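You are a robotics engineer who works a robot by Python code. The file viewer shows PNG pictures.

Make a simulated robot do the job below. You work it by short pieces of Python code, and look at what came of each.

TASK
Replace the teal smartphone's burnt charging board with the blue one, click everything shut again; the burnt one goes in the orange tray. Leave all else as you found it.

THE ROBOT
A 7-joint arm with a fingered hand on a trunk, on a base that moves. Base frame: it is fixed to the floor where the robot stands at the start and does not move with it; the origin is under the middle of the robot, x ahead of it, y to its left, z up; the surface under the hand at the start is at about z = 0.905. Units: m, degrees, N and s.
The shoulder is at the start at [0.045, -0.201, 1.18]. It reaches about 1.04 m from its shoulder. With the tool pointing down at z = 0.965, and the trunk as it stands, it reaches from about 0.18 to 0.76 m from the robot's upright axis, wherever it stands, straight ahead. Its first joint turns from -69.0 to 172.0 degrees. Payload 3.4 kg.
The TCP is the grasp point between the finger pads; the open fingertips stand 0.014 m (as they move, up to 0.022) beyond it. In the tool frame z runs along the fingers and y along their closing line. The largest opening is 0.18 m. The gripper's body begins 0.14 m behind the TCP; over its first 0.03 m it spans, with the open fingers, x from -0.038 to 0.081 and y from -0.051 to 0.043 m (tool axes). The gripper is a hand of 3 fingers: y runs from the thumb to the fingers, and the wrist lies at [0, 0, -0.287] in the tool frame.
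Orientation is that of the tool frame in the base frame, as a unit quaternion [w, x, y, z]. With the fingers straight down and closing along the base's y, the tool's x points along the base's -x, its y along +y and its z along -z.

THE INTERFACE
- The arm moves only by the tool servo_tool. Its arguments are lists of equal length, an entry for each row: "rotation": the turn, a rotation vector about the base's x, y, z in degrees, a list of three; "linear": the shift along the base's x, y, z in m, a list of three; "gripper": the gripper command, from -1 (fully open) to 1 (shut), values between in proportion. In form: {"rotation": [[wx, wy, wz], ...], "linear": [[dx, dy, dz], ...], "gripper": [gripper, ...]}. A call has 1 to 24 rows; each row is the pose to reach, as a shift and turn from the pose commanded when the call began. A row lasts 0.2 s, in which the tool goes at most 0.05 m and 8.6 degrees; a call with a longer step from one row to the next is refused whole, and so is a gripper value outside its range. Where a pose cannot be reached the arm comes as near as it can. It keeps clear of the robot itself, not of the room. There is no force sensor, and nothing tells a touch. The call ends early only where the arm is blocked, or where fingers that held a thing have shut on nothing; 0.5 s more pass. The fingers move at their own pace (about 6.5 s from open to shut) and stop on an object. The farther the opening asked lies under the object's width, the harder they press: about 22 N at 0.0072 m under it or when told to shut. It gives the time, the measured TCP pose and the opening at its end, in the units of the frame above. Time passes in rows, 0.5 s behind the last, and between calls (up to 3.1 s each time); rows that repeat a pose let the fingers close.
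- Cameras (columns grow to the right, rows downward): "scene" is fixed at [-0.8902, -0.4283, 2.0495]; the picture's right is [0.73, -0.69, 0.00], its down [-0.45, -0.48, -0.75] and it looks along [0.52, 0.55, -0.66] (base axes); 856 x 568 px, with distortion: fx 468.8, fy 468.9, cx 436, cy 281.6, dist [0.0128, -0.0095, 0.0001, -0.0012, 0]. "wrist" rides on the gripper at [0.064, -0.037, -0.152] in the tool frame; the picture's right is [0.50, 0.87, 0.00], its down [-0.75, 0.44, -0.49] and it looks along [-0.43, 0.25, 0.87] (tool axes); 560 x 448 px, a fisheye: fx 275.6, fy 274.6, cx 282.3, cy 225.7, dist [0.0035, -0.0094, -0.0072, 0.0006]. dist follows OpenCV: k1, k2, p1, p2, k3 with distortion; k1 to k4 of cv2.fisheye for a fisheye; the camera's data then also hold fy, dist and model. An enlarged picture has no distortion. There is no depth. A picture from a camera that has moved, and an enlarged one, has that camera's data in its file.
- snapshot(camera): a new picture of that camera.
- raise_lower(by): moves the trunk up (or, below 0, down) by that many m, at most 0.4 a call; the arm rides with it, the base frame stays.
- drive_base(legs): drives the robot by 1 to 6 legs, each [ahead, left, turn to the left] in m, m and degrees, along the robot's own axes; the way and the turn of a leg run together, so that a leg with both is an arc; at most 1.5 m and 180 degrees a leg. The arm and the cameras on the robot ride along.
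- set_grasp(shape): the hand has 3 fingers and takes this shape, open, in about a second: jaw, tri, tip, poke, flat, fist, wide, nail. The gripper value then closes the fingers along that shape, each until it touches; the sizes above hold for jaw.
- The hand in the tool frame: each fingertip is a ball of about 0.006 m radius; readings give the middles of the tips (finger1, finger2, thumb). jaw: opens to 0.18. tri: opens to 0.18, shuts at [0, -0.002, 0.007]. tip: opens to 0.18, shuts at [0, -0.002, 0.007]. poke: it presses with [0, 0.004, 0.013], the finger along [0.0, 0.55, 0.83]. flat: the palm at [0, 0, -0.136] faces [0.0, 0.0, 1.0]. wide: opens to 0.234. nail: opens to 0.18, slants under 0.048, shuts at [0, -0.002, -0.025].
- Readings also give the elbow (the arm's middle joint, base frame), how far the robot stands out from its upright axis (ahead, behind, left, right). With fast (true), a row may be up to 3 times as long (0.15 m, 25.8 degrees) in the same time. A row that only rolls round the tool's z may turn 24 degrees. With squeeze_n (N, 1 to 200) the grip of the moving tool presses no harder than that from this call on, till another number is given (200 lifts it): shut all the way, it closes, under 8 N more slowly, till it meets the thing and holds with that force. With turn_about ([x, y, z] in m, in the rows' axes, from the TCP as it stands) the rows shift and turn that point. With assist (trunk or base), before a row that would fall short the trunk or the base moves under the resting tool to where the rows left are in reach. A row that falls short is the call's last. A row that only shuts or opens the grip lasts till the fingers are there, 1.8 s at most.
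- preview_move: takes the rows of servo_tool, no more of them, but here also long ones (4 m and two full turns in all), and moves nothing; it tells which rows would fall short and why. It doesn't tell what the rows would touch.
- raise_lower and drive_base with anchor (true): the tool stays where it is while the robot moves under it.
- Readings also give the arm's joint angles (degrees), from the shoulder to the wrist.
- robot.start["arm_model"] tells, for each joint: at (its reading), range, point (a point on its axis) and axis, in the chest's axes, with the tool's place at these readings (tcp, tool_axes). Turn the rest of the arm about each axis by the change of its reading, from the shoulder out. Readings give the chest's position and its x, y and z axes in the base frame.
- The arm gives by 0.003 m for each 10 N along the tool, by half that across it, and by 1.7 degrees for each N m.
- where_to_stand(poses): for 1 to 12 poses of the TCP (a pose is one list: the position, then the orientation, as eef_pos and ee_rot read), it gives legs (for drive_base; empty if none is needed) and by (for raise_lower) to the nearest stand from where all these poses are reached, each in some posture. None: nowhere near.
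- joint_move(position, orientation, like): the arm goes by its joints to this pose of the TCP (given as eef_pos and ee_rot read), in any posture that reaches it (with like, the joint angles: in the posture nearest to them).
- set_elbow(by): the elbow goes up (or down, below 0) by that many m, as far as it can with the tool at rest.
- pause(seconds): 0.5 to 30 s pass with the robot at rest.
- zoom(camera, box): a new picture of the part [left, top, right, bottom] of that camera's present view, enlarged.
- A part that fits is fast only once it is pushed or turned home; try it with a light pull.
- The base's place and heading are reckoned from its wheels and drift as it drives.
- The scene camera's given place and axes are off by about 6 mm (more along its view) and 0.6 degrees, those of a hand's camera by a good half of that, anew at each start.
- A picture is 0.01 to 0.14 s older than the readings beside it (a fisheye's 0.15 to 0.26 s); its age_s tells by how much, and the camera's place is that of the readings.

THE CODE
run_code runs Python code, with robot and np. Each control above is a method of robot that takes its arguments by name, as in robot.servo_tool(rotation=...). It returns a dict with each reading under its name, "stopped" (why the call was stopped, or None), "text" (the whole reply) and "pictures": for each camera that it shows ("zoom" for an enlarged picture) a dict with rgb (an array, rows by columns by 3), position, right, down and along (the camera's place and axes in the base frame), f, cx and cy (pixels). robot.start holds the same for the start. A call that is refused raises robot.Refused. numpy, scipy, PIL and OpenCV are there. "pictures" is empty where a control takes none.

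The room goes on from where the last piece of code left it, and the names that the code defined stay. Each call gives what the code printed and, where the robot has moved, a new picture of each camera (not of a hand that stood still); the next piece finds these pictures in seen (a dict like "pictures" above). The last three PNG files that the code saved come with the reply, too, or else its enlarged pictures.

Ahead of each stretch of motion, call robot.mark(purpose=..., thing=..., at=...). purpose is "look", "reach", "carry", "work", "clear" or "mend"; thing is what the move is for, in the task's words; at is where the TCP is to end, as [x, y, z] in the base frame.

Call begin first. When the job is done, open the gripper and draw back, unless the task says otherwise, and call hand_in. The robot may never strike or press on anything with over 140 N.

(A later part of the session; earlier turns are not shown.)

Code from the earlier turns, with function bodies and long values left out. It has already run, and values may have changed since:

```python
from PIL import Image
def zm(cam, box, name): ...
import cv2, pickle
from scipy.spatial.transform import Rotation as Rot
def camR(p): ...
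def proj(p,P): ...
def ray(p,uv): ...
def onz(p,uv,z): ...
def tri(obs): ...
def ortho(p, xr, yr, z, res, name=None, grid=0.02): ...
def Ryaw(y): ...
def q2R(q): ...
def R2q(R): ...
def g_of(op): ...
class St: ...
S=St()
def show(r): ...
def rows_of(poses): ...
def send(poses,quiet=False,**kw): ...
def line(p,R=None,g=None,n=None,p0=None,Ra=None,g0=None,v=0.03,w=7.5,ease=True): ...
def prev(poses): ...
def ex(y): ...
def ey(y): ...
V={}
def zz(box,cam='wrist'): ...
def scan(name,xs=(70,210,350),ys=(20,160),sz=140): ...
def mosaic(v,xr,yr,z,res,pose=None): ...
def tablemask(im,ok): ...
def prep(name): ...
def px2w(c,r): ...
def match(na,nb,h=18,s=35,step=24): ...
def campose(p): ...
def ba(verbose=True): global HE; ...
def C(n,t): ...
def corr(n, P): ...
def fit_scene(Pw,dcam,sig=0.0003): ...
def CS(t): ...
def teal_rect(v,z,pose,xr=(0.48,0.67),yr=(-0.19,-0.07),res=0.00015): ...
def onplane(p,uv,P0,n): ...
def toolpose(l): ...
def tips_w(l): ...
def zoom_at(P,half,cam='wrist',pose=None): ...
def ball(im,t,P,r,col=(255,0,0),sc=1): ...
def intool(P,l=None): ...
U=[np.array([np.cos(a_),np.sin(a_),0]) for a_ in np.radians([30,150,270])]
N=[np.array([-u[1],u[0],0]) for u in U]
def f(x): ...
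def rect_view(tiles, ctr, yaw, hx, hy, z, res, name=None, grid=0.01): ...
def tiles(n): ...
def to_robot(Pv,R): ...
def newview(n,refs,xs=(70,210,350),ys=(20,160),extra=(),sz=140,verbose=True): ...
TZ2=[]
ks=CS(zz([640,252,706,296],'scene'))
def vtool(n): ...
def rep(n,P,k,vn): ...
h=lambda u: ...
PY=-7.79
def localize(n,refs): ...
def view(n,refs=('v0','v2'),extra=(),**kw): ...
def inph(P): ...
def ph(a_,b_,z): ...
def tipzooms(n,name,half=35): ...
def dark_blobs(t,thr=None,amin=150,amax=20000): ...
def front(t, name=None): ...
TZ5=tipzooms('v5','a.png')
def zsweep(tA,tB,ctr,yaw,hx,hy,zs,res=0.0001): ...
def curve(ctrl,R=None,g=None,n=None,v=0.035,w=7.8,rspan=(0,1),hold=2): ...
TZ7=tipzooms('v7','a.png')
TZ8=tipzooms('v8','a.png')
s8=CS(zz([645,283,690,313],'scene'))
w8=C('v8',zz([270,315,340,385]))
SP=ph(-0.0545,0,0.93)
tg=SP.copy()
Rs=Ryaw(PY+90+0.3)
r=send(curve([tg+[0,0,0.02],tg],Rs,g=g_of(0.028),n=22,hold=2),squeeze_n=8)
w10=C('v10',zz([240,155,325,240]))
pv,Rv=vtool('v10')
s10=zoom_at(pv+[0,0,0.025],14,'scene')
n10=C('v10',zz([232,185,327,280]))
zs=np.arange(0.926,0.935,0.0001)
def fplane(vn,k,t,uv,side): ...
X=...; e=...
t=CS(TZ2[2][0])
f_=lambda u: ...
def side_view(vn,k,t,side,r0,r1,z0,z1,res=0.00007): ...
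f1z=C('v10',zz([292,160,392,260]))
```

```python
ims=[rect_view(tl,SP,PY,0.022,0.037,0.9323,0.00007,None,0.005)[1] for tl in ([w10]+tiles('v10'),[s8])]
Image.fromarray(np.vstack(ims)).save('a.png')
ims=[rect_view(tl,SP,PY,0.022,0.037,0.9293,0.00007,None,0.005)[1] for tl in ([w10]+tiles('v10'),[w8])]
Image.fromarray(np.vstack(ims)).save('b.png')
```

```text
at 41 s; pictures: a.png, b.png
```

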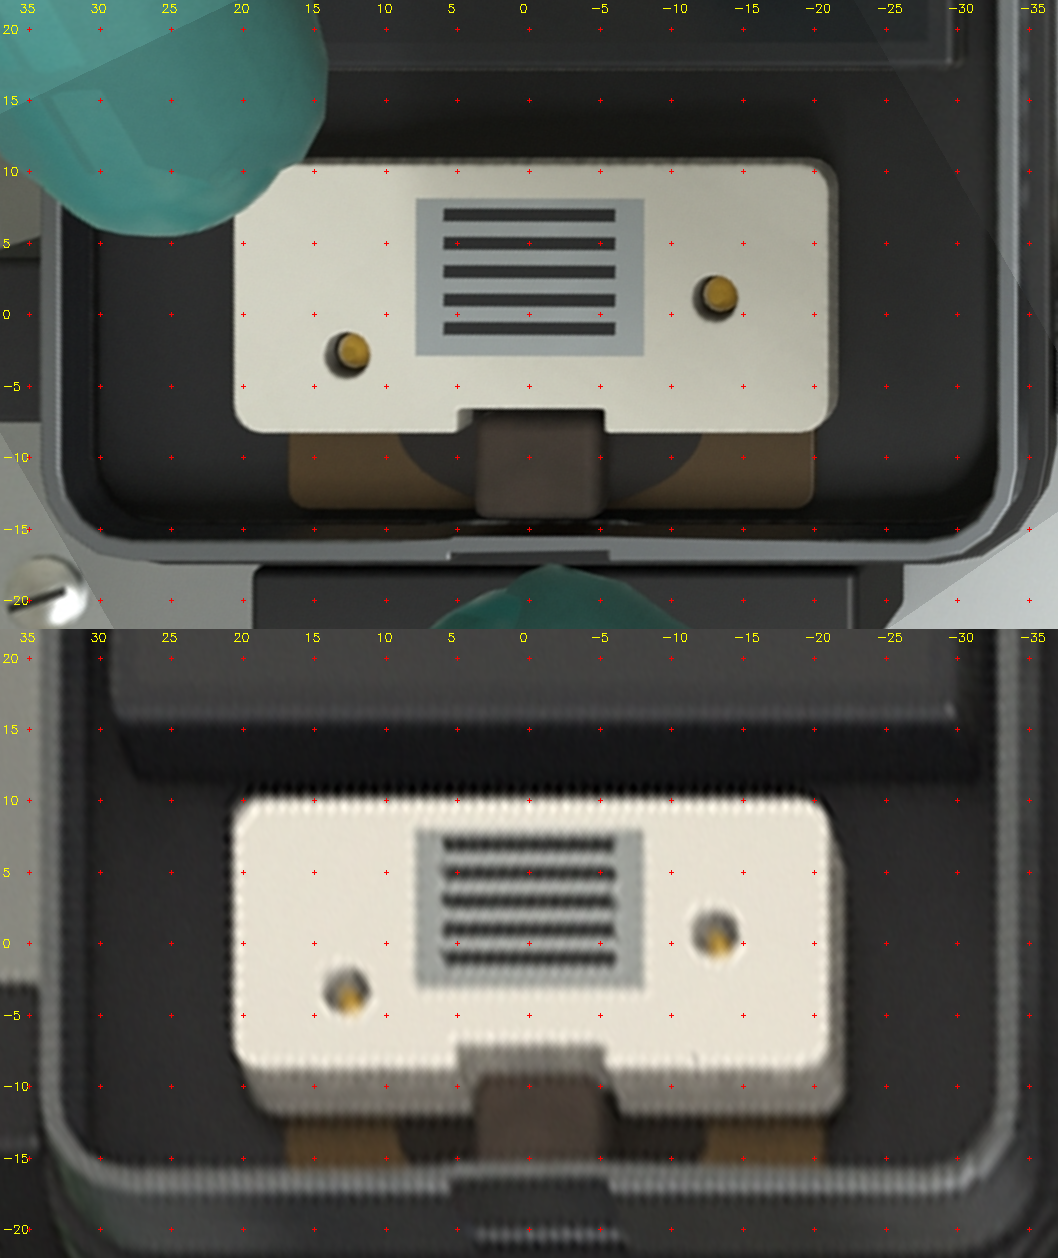

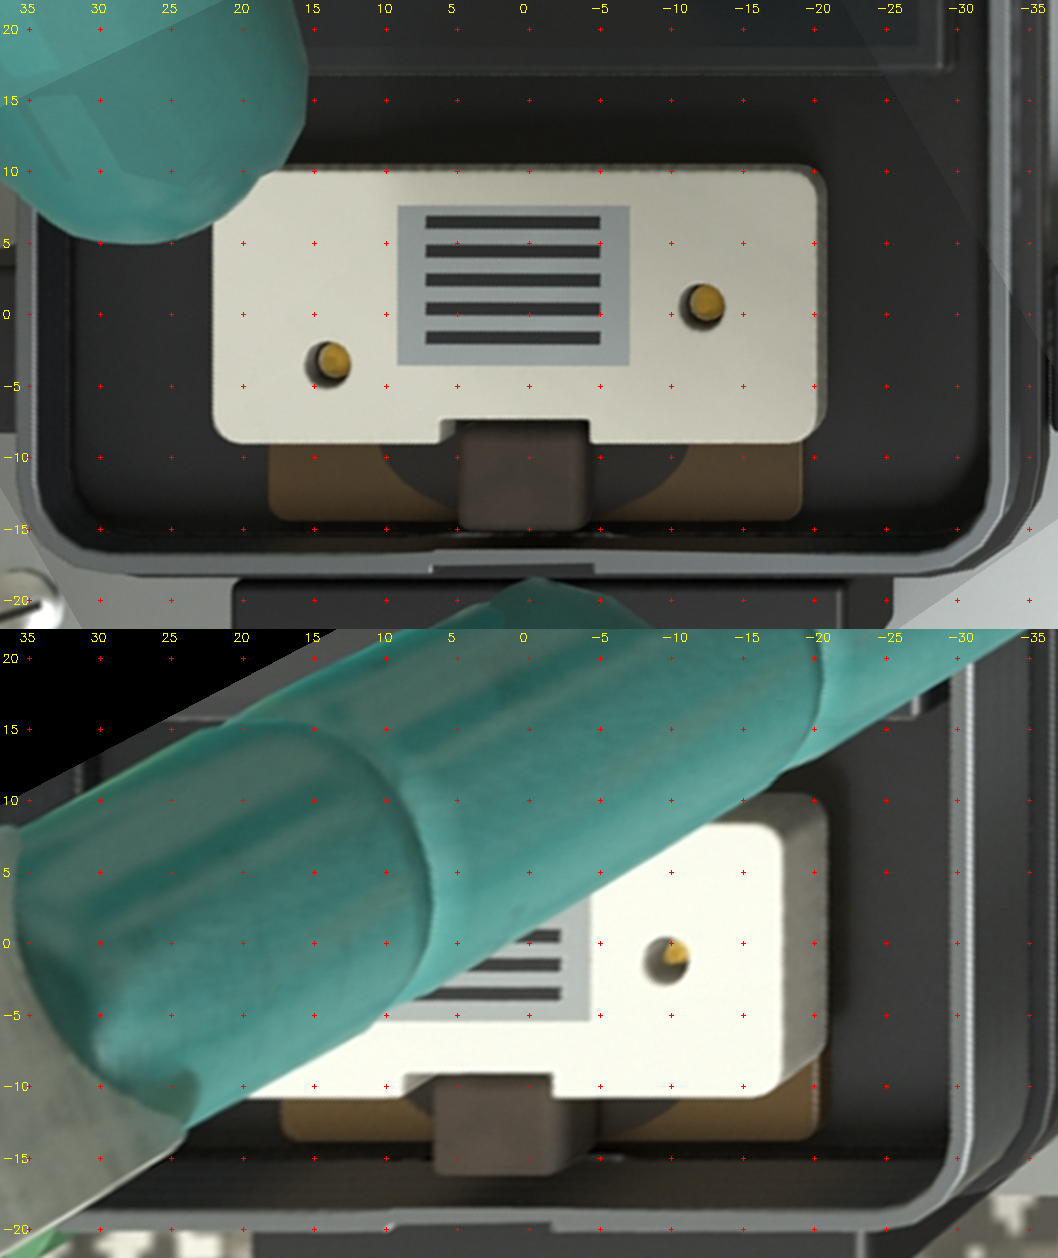

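```python
def sp(a_,b_,z): P=SP+a_*1e-3*ex(PY)+b_*1e-3*ey(PY); P[2]=z; return P
def insp(P): P=np.asarray(P); return np.round(np.stack([(P-SP)@ex(PY)*1000,(P-SP)@ey(PY)*1000,(P[...,2]-0.9)*1000],-1),2)
pv,Rv=vtool('v10'); print(insp(pv))
tg=S.p+sp(3,0,0.9350-0.0179)-pv
robot.mark(purpose='reach',thing="speaker over the burnt charging board",at=(tg-[0,0,0.0043]).tolist())
r=send(curve([tg+[0,0,0.015],tg],Ryaw(PY+90+0.1),g=g_of(0.046),n=6))
def look(n,refs=('v0','v9','v10'),z=0.9323,ctr=None,yaw=None,name='a.png',sname='b.png',half=11,res=0.00007,hx=0.024,hy=0.038):
    v=view(n,refs=refs); pv,Rv=vtool(n); ctr=SP if ctr is None else ctr; yaw=PY if yaw is None else yaw
    c_=np.array([ctr[0],ctr[1],z]); print('tool in SP',insp(pv))
    v['close']=[zoom_at(c_+s_*0.013*ey(yaw),46,'wrist',v['pose']) for s_ in (-1,1)]
    v['tiles']+=v['close']
    rect_view(tiles(n),ctr,yaw,hx,hy,z,res,name,0.005)
    v['s']=zoom_at(c_+[0,0,0.006],half,'scene'); Image.fromarray(v['s']['rgb']).resize((1284,853),Image.BICUBIC).save(sname)
    return v
v=look('v11')
```

```text
[ 0.85 -0.75 58.74]
t 42.7 stop None pos [0.5211, -0.1235, 0.9162] cmd [ 0.522  -0.1241  0.9164] zyx [82.38  0.17 -0.15] open 0.0459 
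 tips [[0.0249, 0.014, -0.0253], [-0.0244, 0.0153, -0.025], [-0.0007, -0.0296, -0.0259]] 
 q [98.9, 42.0, -91.4, 98.9, -87.0, 91.0, 64.5] chest [0.0291, -0.0043, 1.1801]
v11 n 176 med mm 0.018 tool [ 0.5223 -0.124   0.9177] zyx [82.4   0.11  0.07] vis-cmd [0.32 0.06 1.38] [0.07 0.11 0.09] vis-read [ 1.25 -0.5   1.54]
tool in SP [ 2.45  0.86 17.74]
at 43 s; pictures: scene, wrist, a.png, b.png
```

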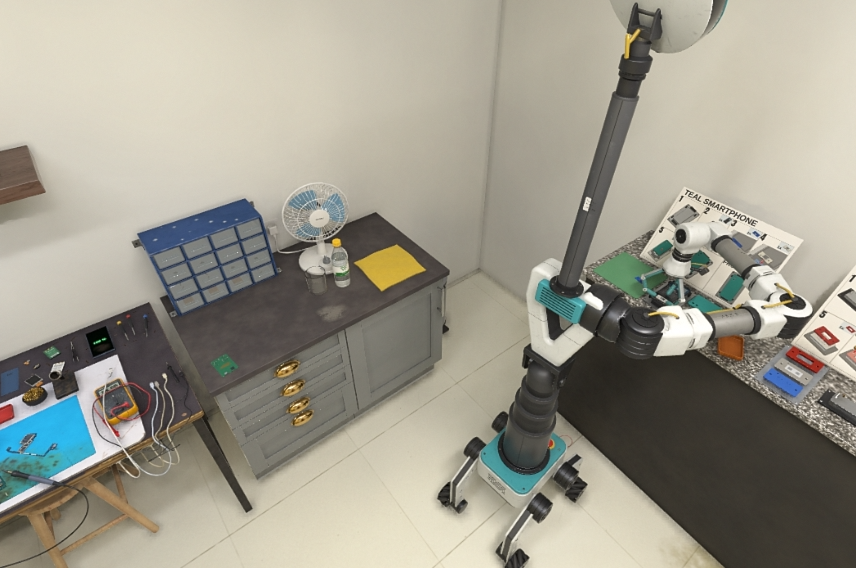

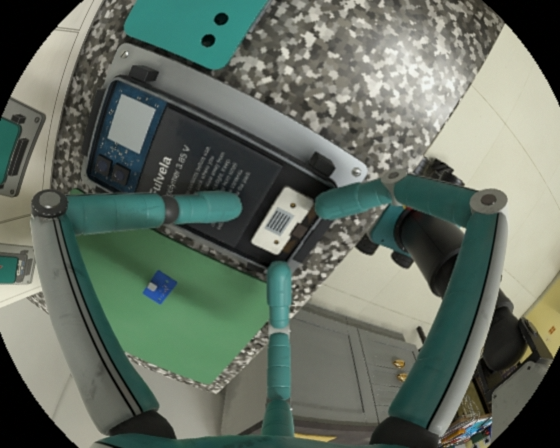

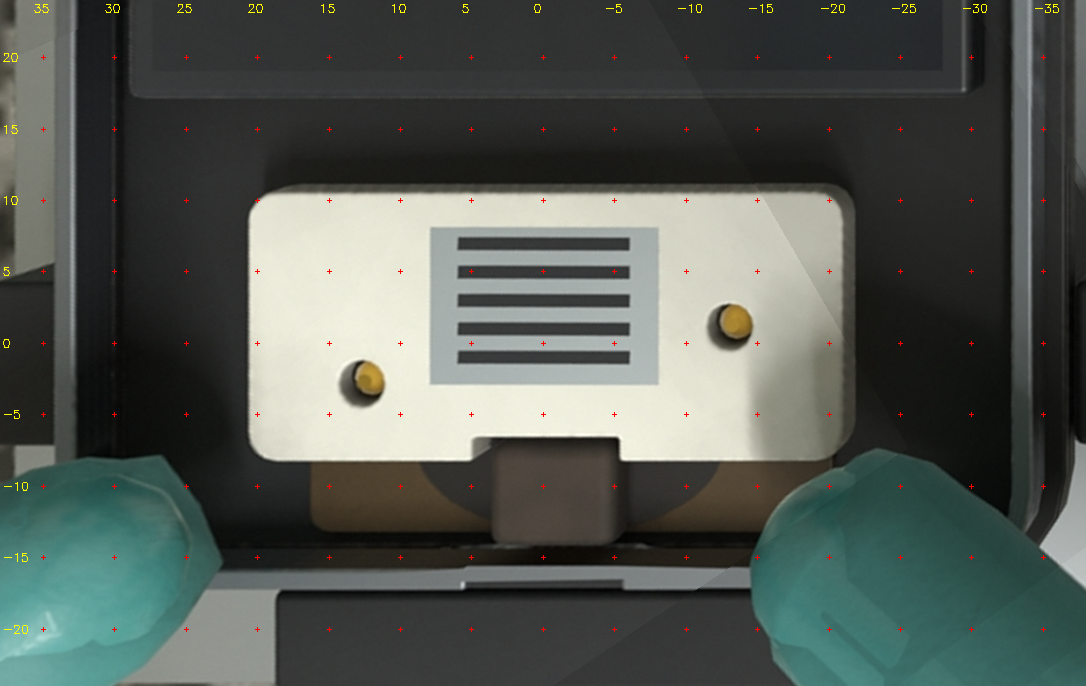

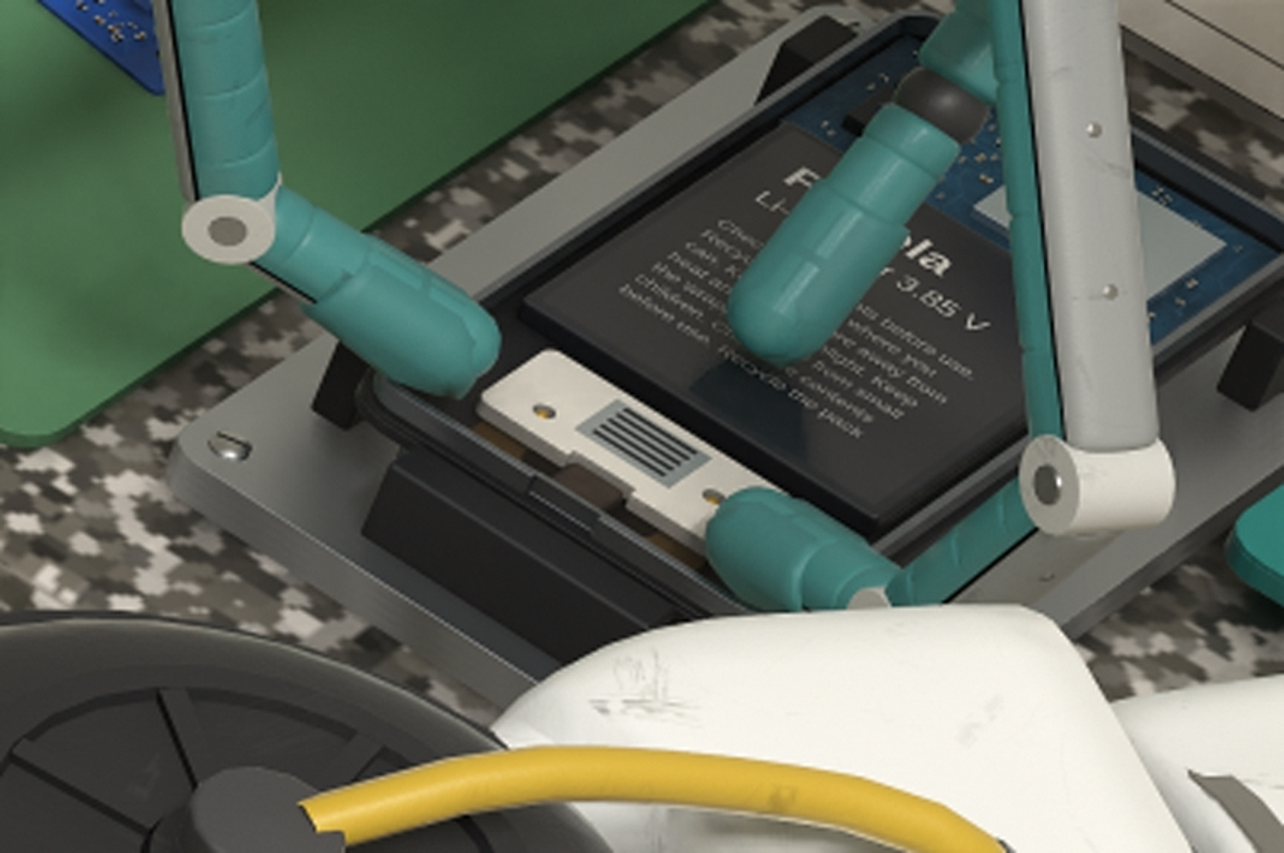

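```python
def nudge(da=0,db=0,dz=0,dyaw=0,n=2,hold=2,g=None,**kw):
    tg=S.p+(da*ex(PY)+db*ey(PY)+[0,0,dz])*1e-3; R=Rot.from_euler('z',dyaw,degrees=True)*S.R
    p=line(tg,R,g=g,n=n); return send(p+[p[-1]]*hold,**kw)
r=nudge(2.3,-0.2,-4.9,n=3)
v=look('v12')
```

```text
t 43.8 stop None pos [0.523, -0.1234, 0.9132] cmd [ 0.5243 -0.1246  0.9115] zyx [82.38  0.09 -0.08] open 0.0457 
 tips [[0.0249, 0.014, -0.0253], [-0.0244, 0.0153, -0.025], [-0.0008, -0.0278, -0.026]] 
 q [98.5, 42.0, -91.5, 98.6, -87.4, 90.6, 64.2] chest [0.0286, -0.0043, 1.1801]
v12 n 166 med mm 0.018 tool [ 0.5244 -0.1249  0.9134] zyx [82.4  -0.03  0.11] vis-cmd [ 0.16 -0.34  1.97] [ 0.11 -0.03  0.09] vis-read [ 1.45 -1.51  0.23]
tool in SP [ 4.65  0.24 13.43]
at 44 s; pictures: scene, wrist, a.png, b.png
```

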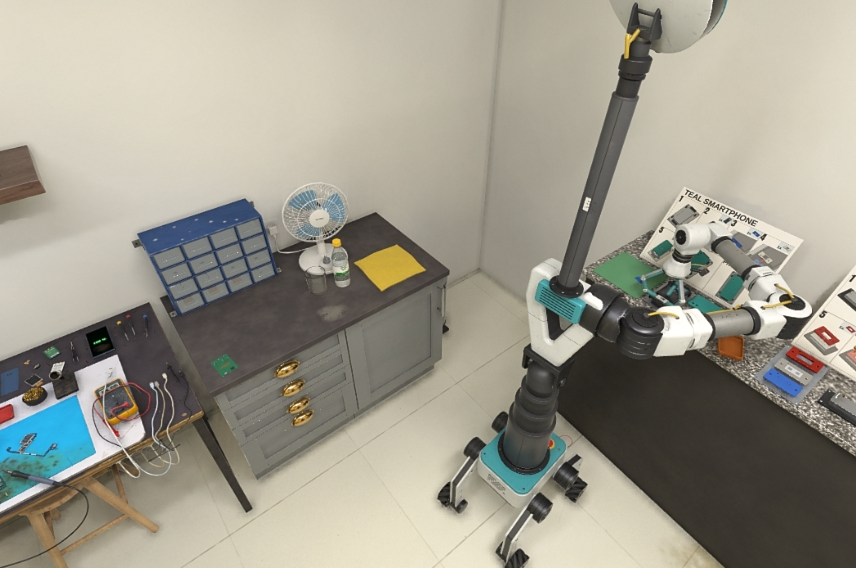

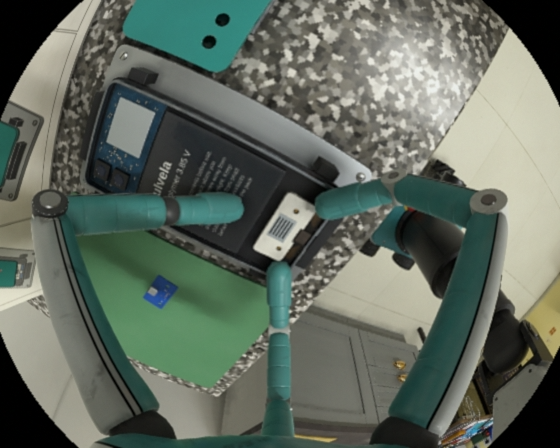

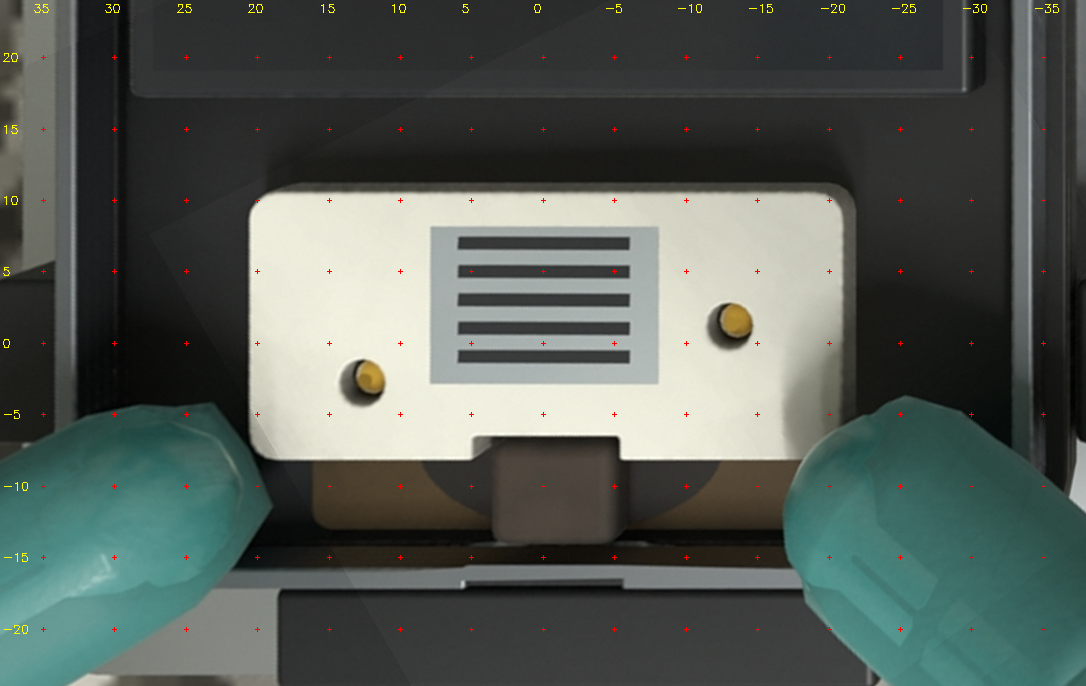

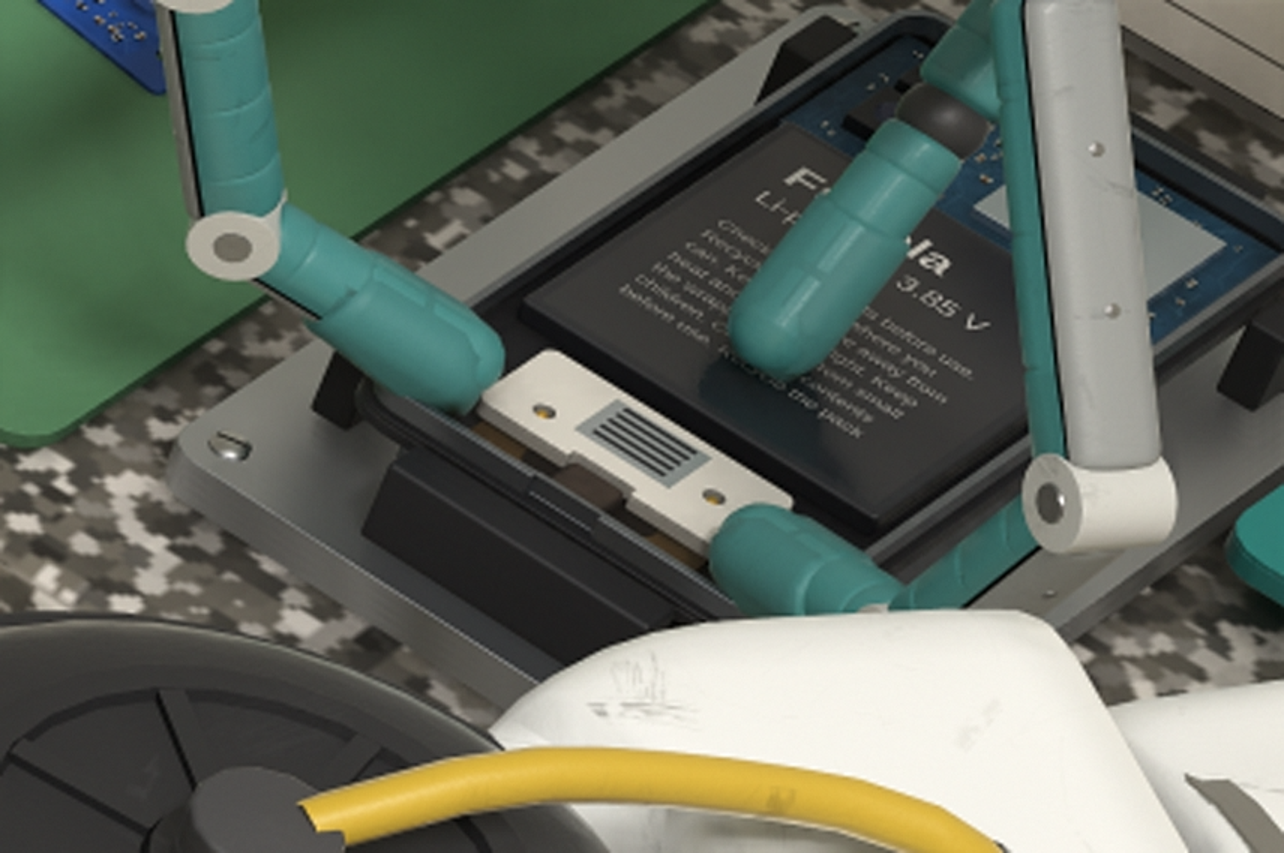

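```python
r=send([(S.p,S.R,1.0)]*2,squeeze_n=5)
v=look('v13')
```

```text
t 46.0 stop None pos [0.5238, -0.1228, 0.9134] cmd [ 0.5243 -0.1246  0.9115] zyx [82.38  0.17 -0.15] open 0.0234 
 tips [[0.0241, 0.0131, -0.0254], [-0.0238, 0.0142, -0.0249], [0.0004, -0.007, -0.0264]] 
 q [98.4, 42.0, -91.5, 98.5, -87.4, 90.6, 64.1] chest [0.029, -0.0042, 1.1801]
v13 n 161 med mm 0.021 tool [ 0.5247 -0.125   0.9124] zyx [82.42  0.1   0.09] vis-cmd [ 0.41 -0.44  0.97] [0.09 0.1  0.11] vis-read [ 0.89 -2.2  -0.97]
tool in SP [ 4.91  0.18 12.43]
at 46 s; pictures: scene, wrist, a.png, b.png
```

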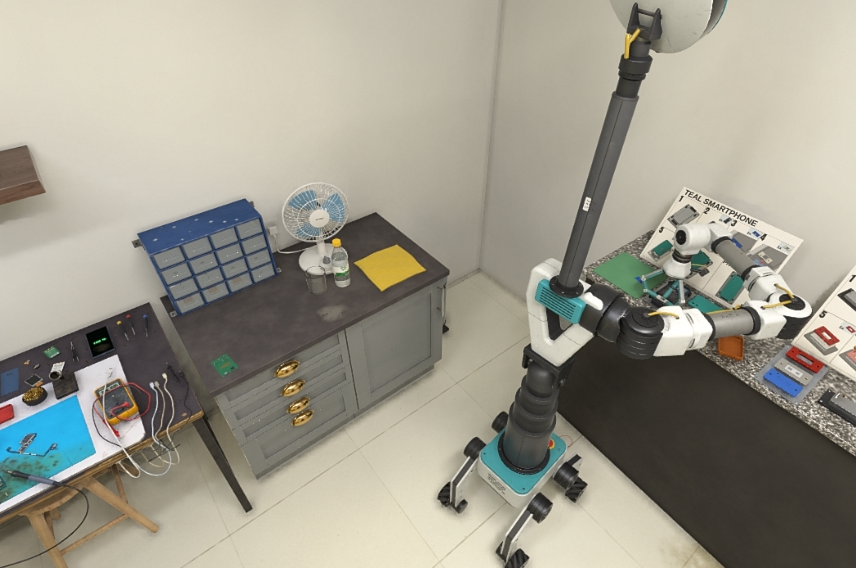

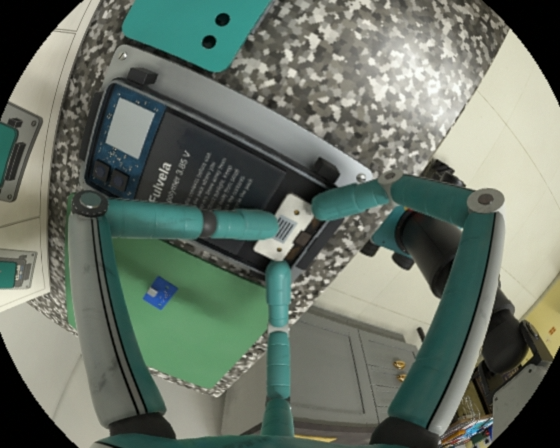

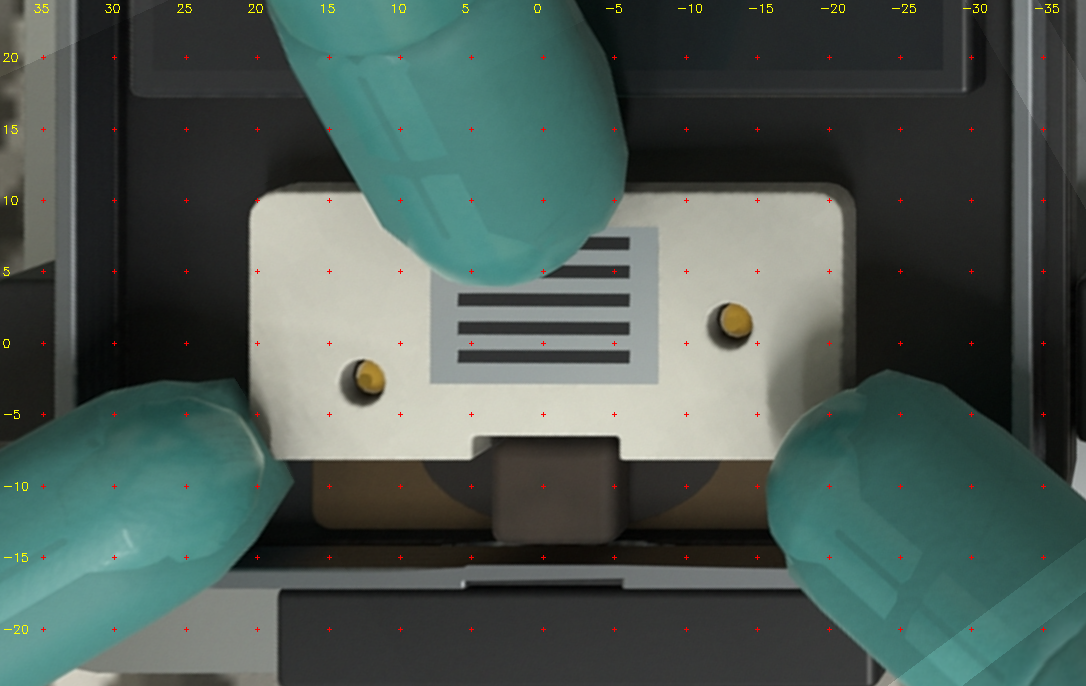

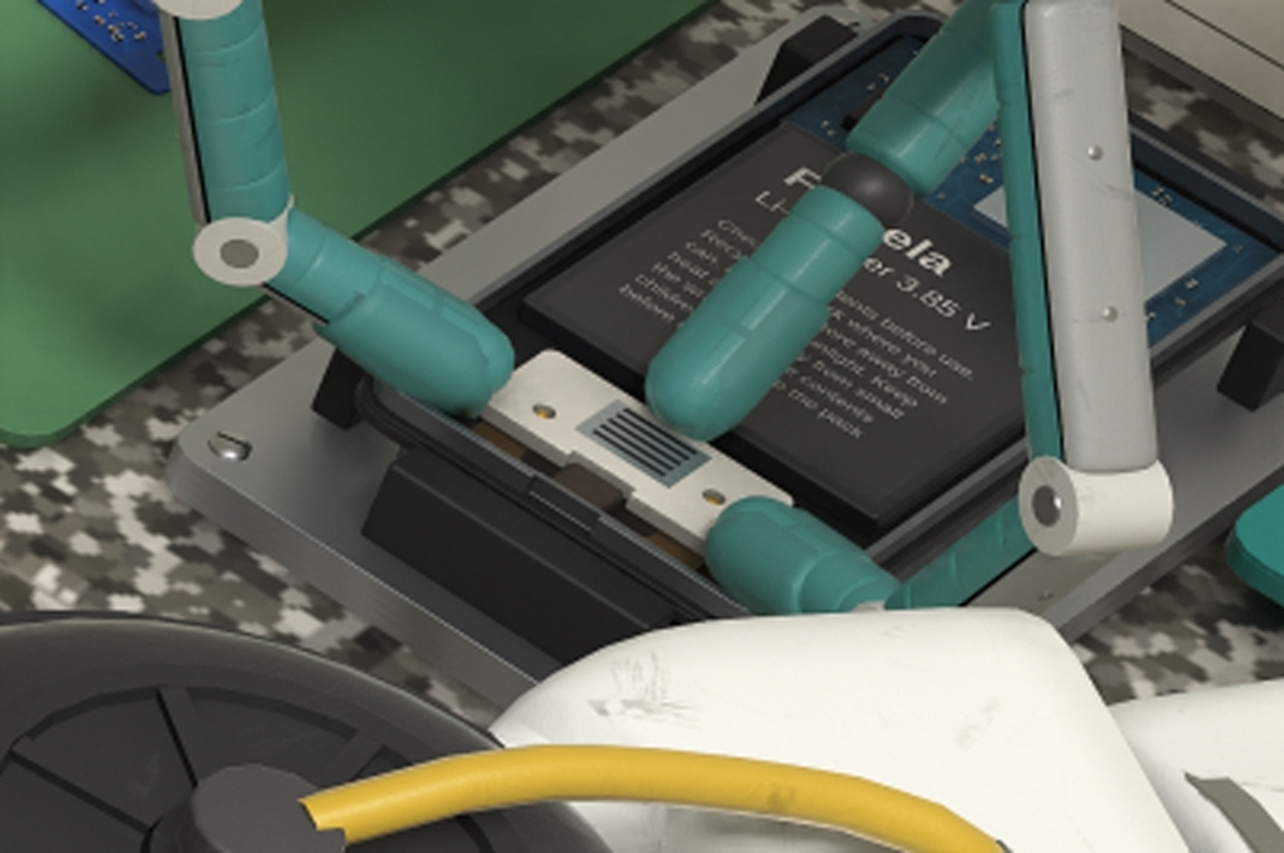

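```python
def contacts(n,pts,name,half=16):
    imw=[];ims=[];out=[]
    for P in pts:
        tw=zoom_at(P,half,'wrist',V[n]['pose']); imw.append(tw['rgb']); t=zoom_at(P,8,'scene'); u=proj(t,P).astype(int)
        ims.append(cv2.resize(t['rgb'][u[1]-70:u[1]+50,u[0]-70:u[0]+70],None,fx=4,fy=4,interpolation=cv2.INTER_CUBIC)); out.append((tw,t))
    o=np.vstack([np.hstack(imw),np.hstack(ims)]); o=(255*(o/255.)**0.75).astype(np.uint8); Image.fromarray(o).save(name); return out
K13=contacts('v13',[sp(-7,20,0.9315),sp(10,0,0.9315),sp(-7,-20,0.9315)],'a.png')
for n,u2,u1 in (('v11',(226,231),None),('v12',(232,247),None),('v13',(238,254),None)):
    print(n,fplane(n,1,V[n]['s'],(np.array(u2)+0.5)/1.5-0.5,-0.0069))
```

```text
v11 [ 64.5 -38.5]
v12 [ 64.3 -39. ]
v13 [ 63.4 -38.8]
at 46 s; pictures: a.png
```

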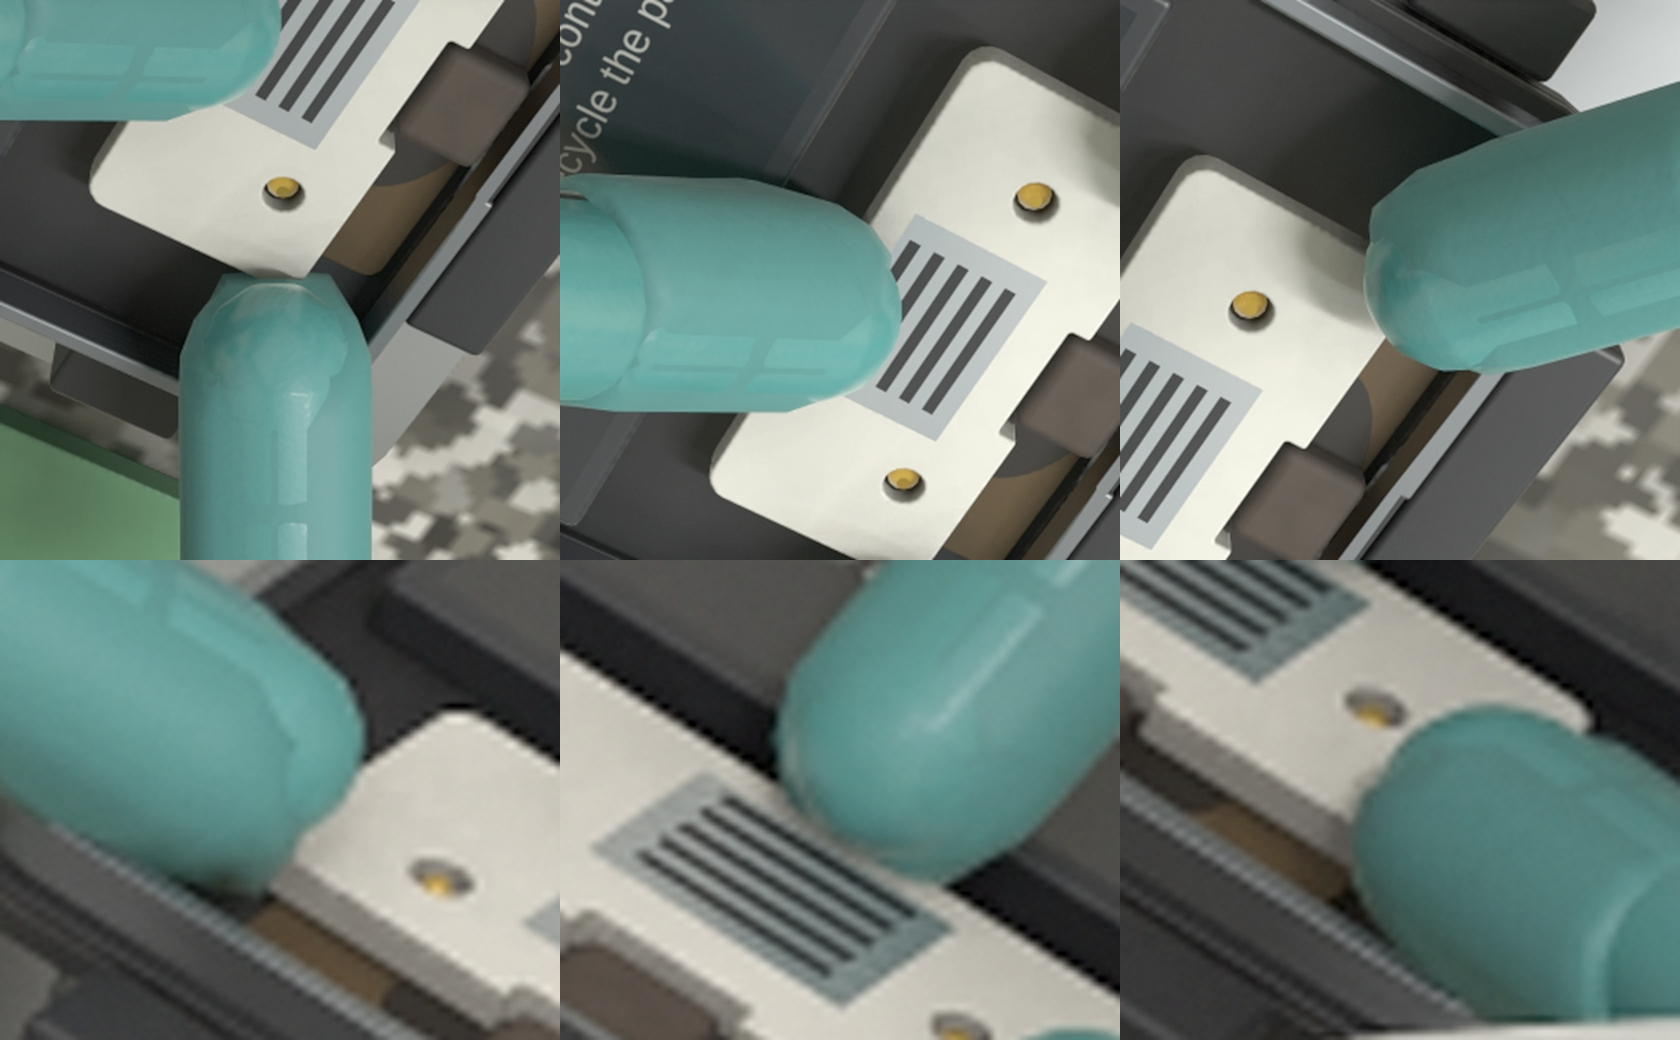

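```python
spk_grip=dict(cmd=S.p.copy(),R=S.R,vis=vtool('v13'))
robot.mark(purpose='work',thing="speaker over the burnt charging board",at=(S.p+[0,0,0.012]).tolist())
p=line(S.p+[0,0,0.012],n=7); r=send(p+[p[-1]])
v=look('v14',z=0.9423)
```

```text
STOPPED t: 47.3
eef_pos: [0.5231, -0.1235, 0.9217]
ee_rot: [-0.001, -0.659, 0.753, 0.001]
opening: 0.0102
shape: nail
fingertips: [[0.0176, 0.0104, -0.0239], [-0.0175, 0.0111, -0.0254], [0.0005, -0.0033, -0.0255]]
joint angles: [99.1, 41.9, -91.1, 98.5, -86.8, 91.3, 64.1]
elbow: [0.354, -0.4347, 1.2]
joints allow a turn about the tool's z of: [110.0, -230.0]
trunk travel left (down, up): [-0.287, 0.255]
robot x, y, heading: [0.0012, -0.002, 0.1]
stands out: [0.627, 0.255, 0.235, 0.511]
chest position: [0.0291, -0.0043, 1.1801]
chest axes: [[0.9962, 0.0004, -0.0874], [0.0, 1.0, 0.0039], [0.0874, -0.0039, 0.9962]]
stopped in row 6: the held thing left the tool; the commanded pose is now the measured one
t 47.3 stop stopped in row 6: the held thing left the tool; the commanded pose is now the measured one pos [0.5231, -0.1235, 0.9217] cmd [ 0.5243 -0.1246  0.9235] zyx [82.38  0.16  0.01] open 0.0102 
 tips [[0.0176, 0.0104, -0.0239], [-0.0175, 0.0111, -0.0254], [0.0005, -0.0033, -0.0255]] 
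 q [99.1, 41.9, -91.1, 98.5, -86.8, 91.3, 64.1] chest [0.0291, -0.0043, 1.1801]
v14 n 177 med mm 0.036 tool [ 0.525  -0.1242  0.9212] zyx [82.38  0.01  0.09] vis-cmd [ 0.73  0.32 -2.3 ] [0.09 0.01 0.07] vis-read [ 1.91 -0.74 -0.54]
tool in SP [ 5.12  0.97 21.16]
at 48 s; pictures: scene, wrist, a.png, b.png
```

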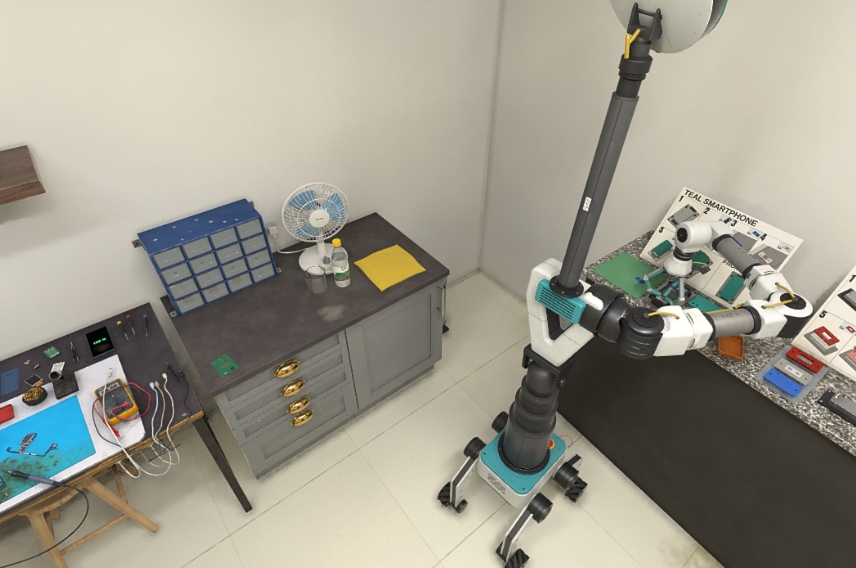

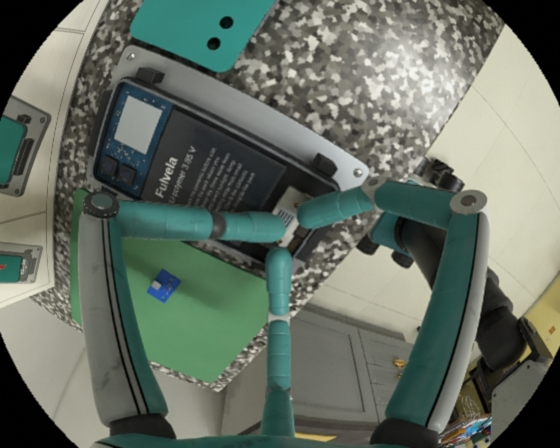

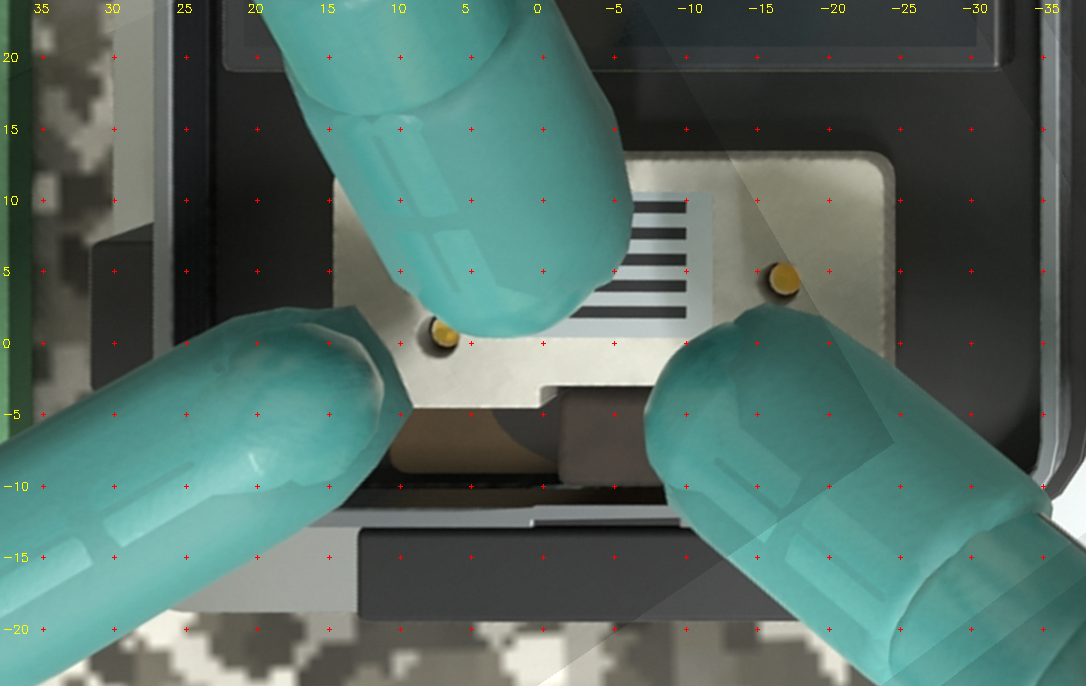

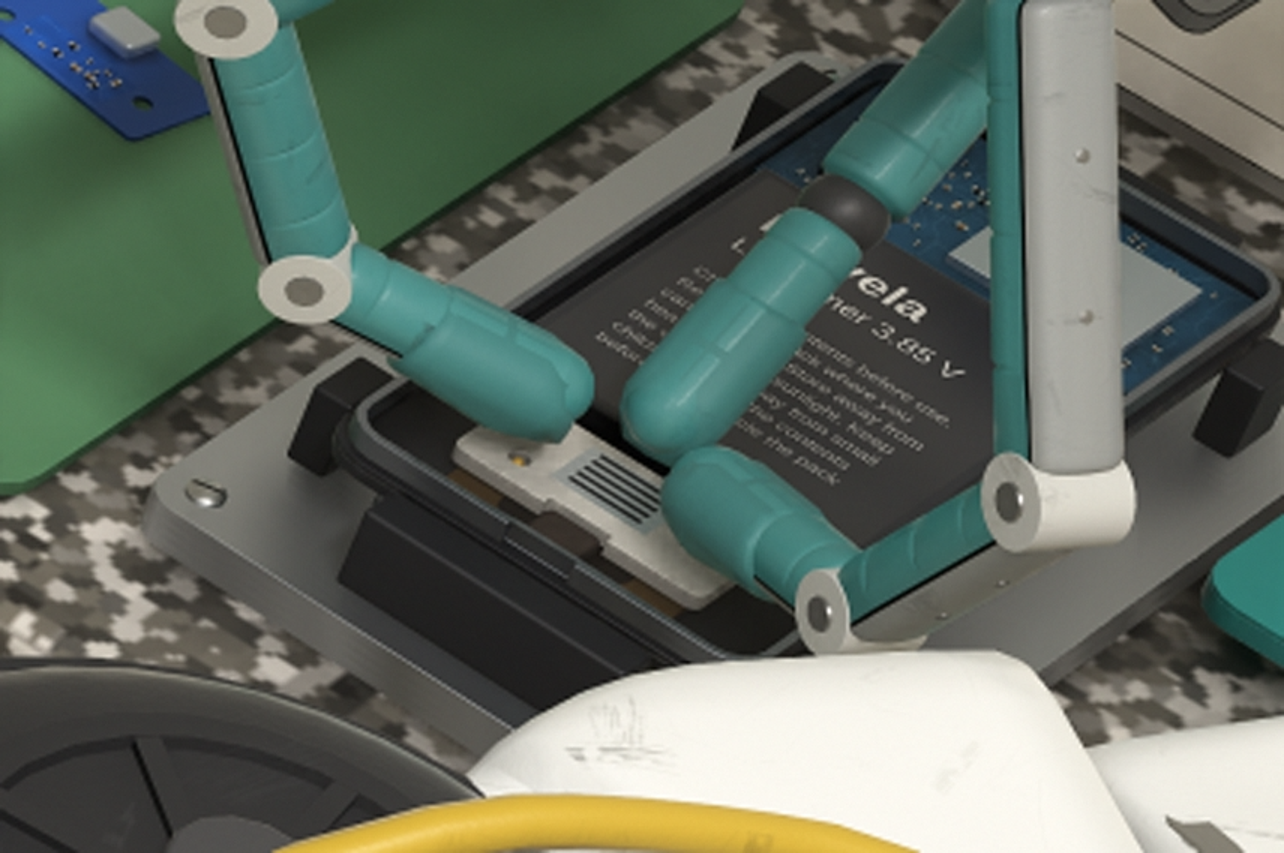

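```python
S.p=np.array([0.5243,-0.1243,0.9215]); S.R=Ryaw(82.38)
def capfind(t,u,rad):
    return u
ims=[]
for n,u in (('v5',(380,171)),('v8',(379,171)),('v9',(414,157))):
    tl=[t for t in tiles(n)]
    ims.append(sum([side_view(n,0,dict(C(n,V[n]['full'])),-0.0069,0.025,0.10,-0.09,0.02,0.00016)]))
Image.fromarray(np.hstack(ims)).save('a.png')
print('v5 f1 distal',fplane('v5',0,TZ5[0][0],((228+576-0.5)/2,(62+370-0.5)/2),-0.0069+0.002))
print('v7 f1 distal',fplane('v7',0,TZ7[0][0],((194+576-0.5)/2,(30+370-0.5)/2),-0.0069+0.0005))
print('v8 f1 distal',fplane('v8',0,TZ8[0][0],((470+576-0.5)/2,(156+370-0.5)/2),0.0069+0.0005))
print('speaker top',zsweep(V['v14']['close'],[V['v14']['s']],sp(3,-5,0),PY,0.005,0.004,zs))
```

```text
v5 f1 distal [ 61.7 -23.8]
v7 f1 distal [ 61.4 -24.3]
v8 f1 distal [ 62.4 -25.1]
speaker top (0.9322, 0.887)
at 48 s; pictures: a.png
```

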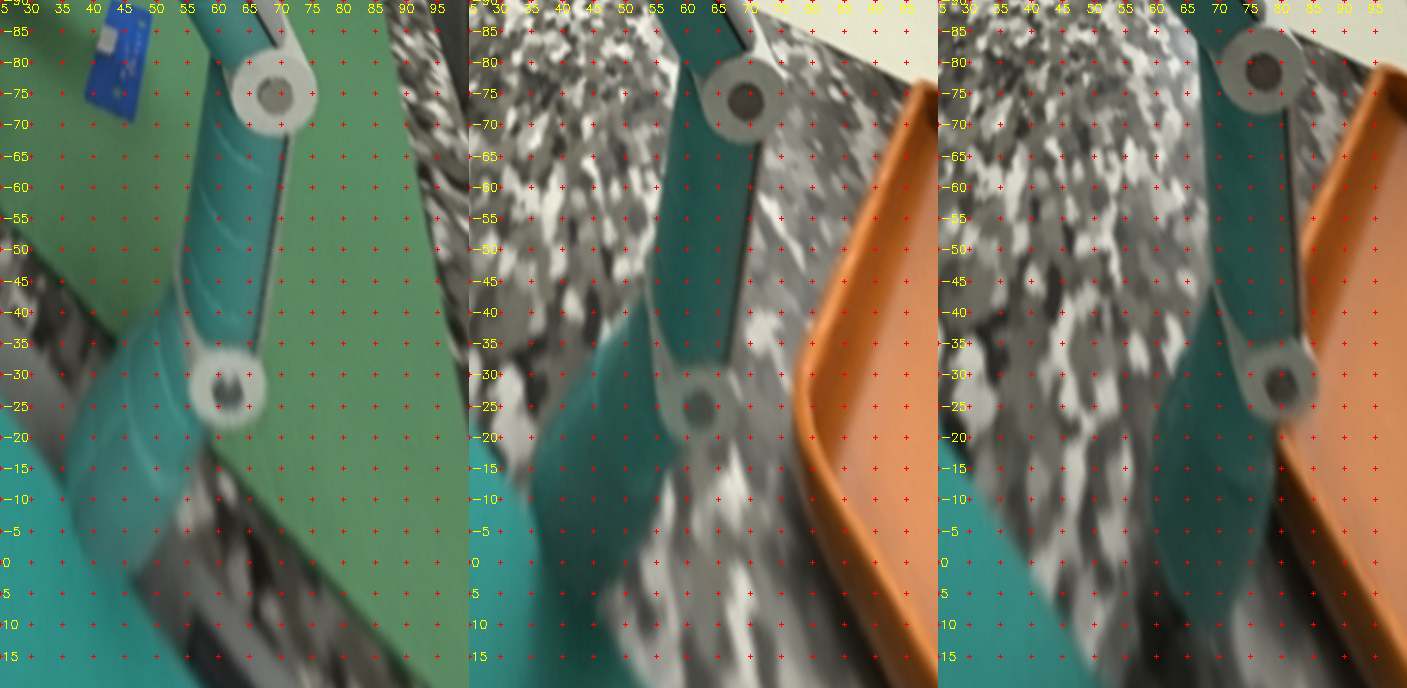

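```python
def Rtilt(yaw,tau): return Rot.from_rotvec(ey(yaw-90)*np.radians(-tau))*Ryaw(yaw)
def slant(r): return np.radians(np.interp(r,[0.0,0.029,0.041,0.068,0.096],[47,38,33,19,3]))
def nail_pts(k,ball_,s=None):
    ball_=np.array(ball_,float); s=slant(ball_@U[k]) if s is None else s
    al=-U[k]*np.sin(s)+np.array([0,0,np.cos(s)]); bk=U[k]*np.cos(s)+np.array([0,0,np.sin(s)])
    return np.array([ball_+al*a_+bk*b_+N[k]*w for a_,b_,w in ((0.0055,0.0055,-0.0043),(0.0055,0.0055,0.0043),(-0.005,0.0074,0.0043),(-0.005,0.0074,-0.0043))])
Rh=Rtilt(PY+90,20)
tcp_h=sp(1.3,0,0.9373)-Rh.apply([0,0.0123,0.0073]); print(insp(tcp_h))
for r_ in (0.0306,0.0246):
    for k in (1,2): print(r_,k,insp(tcp_h+Rh.apply(U[k]*r_+[0,0,0.0073])),insp(tcp_h+Rh.apply(nail_pts(k,U[k]*r_+[0,0,0.0073]))).tolist())
off=np.array([0.0003,-0.0003,0.001])
hv=tcp_h+[0,0,0.009]-off
robot.mark(purpose='mend',thing="speaker over the burnt charging board",at=(tcp_h-off).tolist())
print(robot.preview_move(**rows_of([(hv+[0,0,0.02],S.R,0),(hv,Rh,0),(hv-[0,0,0.015],Rh,0)]))['text'])
r=send(line([S.p[0]+0.002,S.p[1],0.968],g=g_of(0.048),n=4))
r=robot.set_grasp(shape='jaw')
p=line(hv,Rh,g=g_of(0.0487),n=22); r=send(p+[p[-1]]*2,squeeze_n=8)
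v=look('v15')
```

```text
[10.36 -0.   48.37]
0.0306 1 [-1.52 26.5  36.27] [[-2.87, 25.25, 27.58], [4.13, 29.55, 30.13], [-2.03, 36.37, 35.54], [-9.03, 32.07, 32.99]]
0.0306 2 [41.61 -0.   51.97] [[45.22, 4.3, 45.08], [45.22, -4.3, 45.08], [50.17, -4.3, 54.54], [50.17, 4.3, 54.54]]
0.0246 1 [ 1.3 21.3 37.3] [[0.09, 19.82, 28.62], [7.09, 24.12, 31.17], [0.9, 31.16, 36.27], [-6.09, 26.86, 33.73]]
0.0246 2 [35.97  0.   49.92] [[39.34, 4.3, 42.91], [39.34, -4.3, 42.91], [44.61, -4.3, 52.18], [44.61, 4.3, 52.18]]
every row is in reach
fingertips at the last pose, as now bent (base frame): [[0.511, -0.136, 0.962], [0.515, -0.11, 0.962], [0.523, -0.124, 0.964]]
t 49.0 stop None pos [0.526, -0.1238, 0.9676] cmd [ 0.5263 -0.1243  0.968 ] zyx [82.38  0.16  0.01] open 0.0482 
 tips [[0.0259, 0.0144, -0.0252], [-0.0256, 0.0151, -0.0251], [0.0002, -0.0312, -0.0247]] 
 q [102.4, 41.3, -88.8, 97.0, -83.8, 95.4, 63.7] chest [0.0291, -0.0043, 1.18]
t 54.8 stop None pos [0.5288, -0.1247, 0.9561] cmd [ 0.5298 -0.1256  0.9564] zyx [ 81.95 -19.73  -2.72] open 0.0492 
 tips [[0.0257, 0.0149, 0.0073], [-0.0266, 0.0156, 0.0081], [-0.0007, -0.0313, 0.0075]] 
 q [103.7, 45.3, -89.6, 115.1, -101.2, 89.2, 77.1] chest [0.0288, -0.0043, 1.1801]
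v15 n 353 med mm 0.020 tool [ 0.5302 -0.1262  0.9561] zyx [ 81.96 -19.76  -2.72] vis-cmd [ 0.41 -0.6  -0.24] [0.02 0.06 0.23] vis-read [ 1.38 -1.52  0.02]
tool in SP [10.51 -0.29 56.12]
at 55 s; pictures: scene, wrist, a.png, b.png
```

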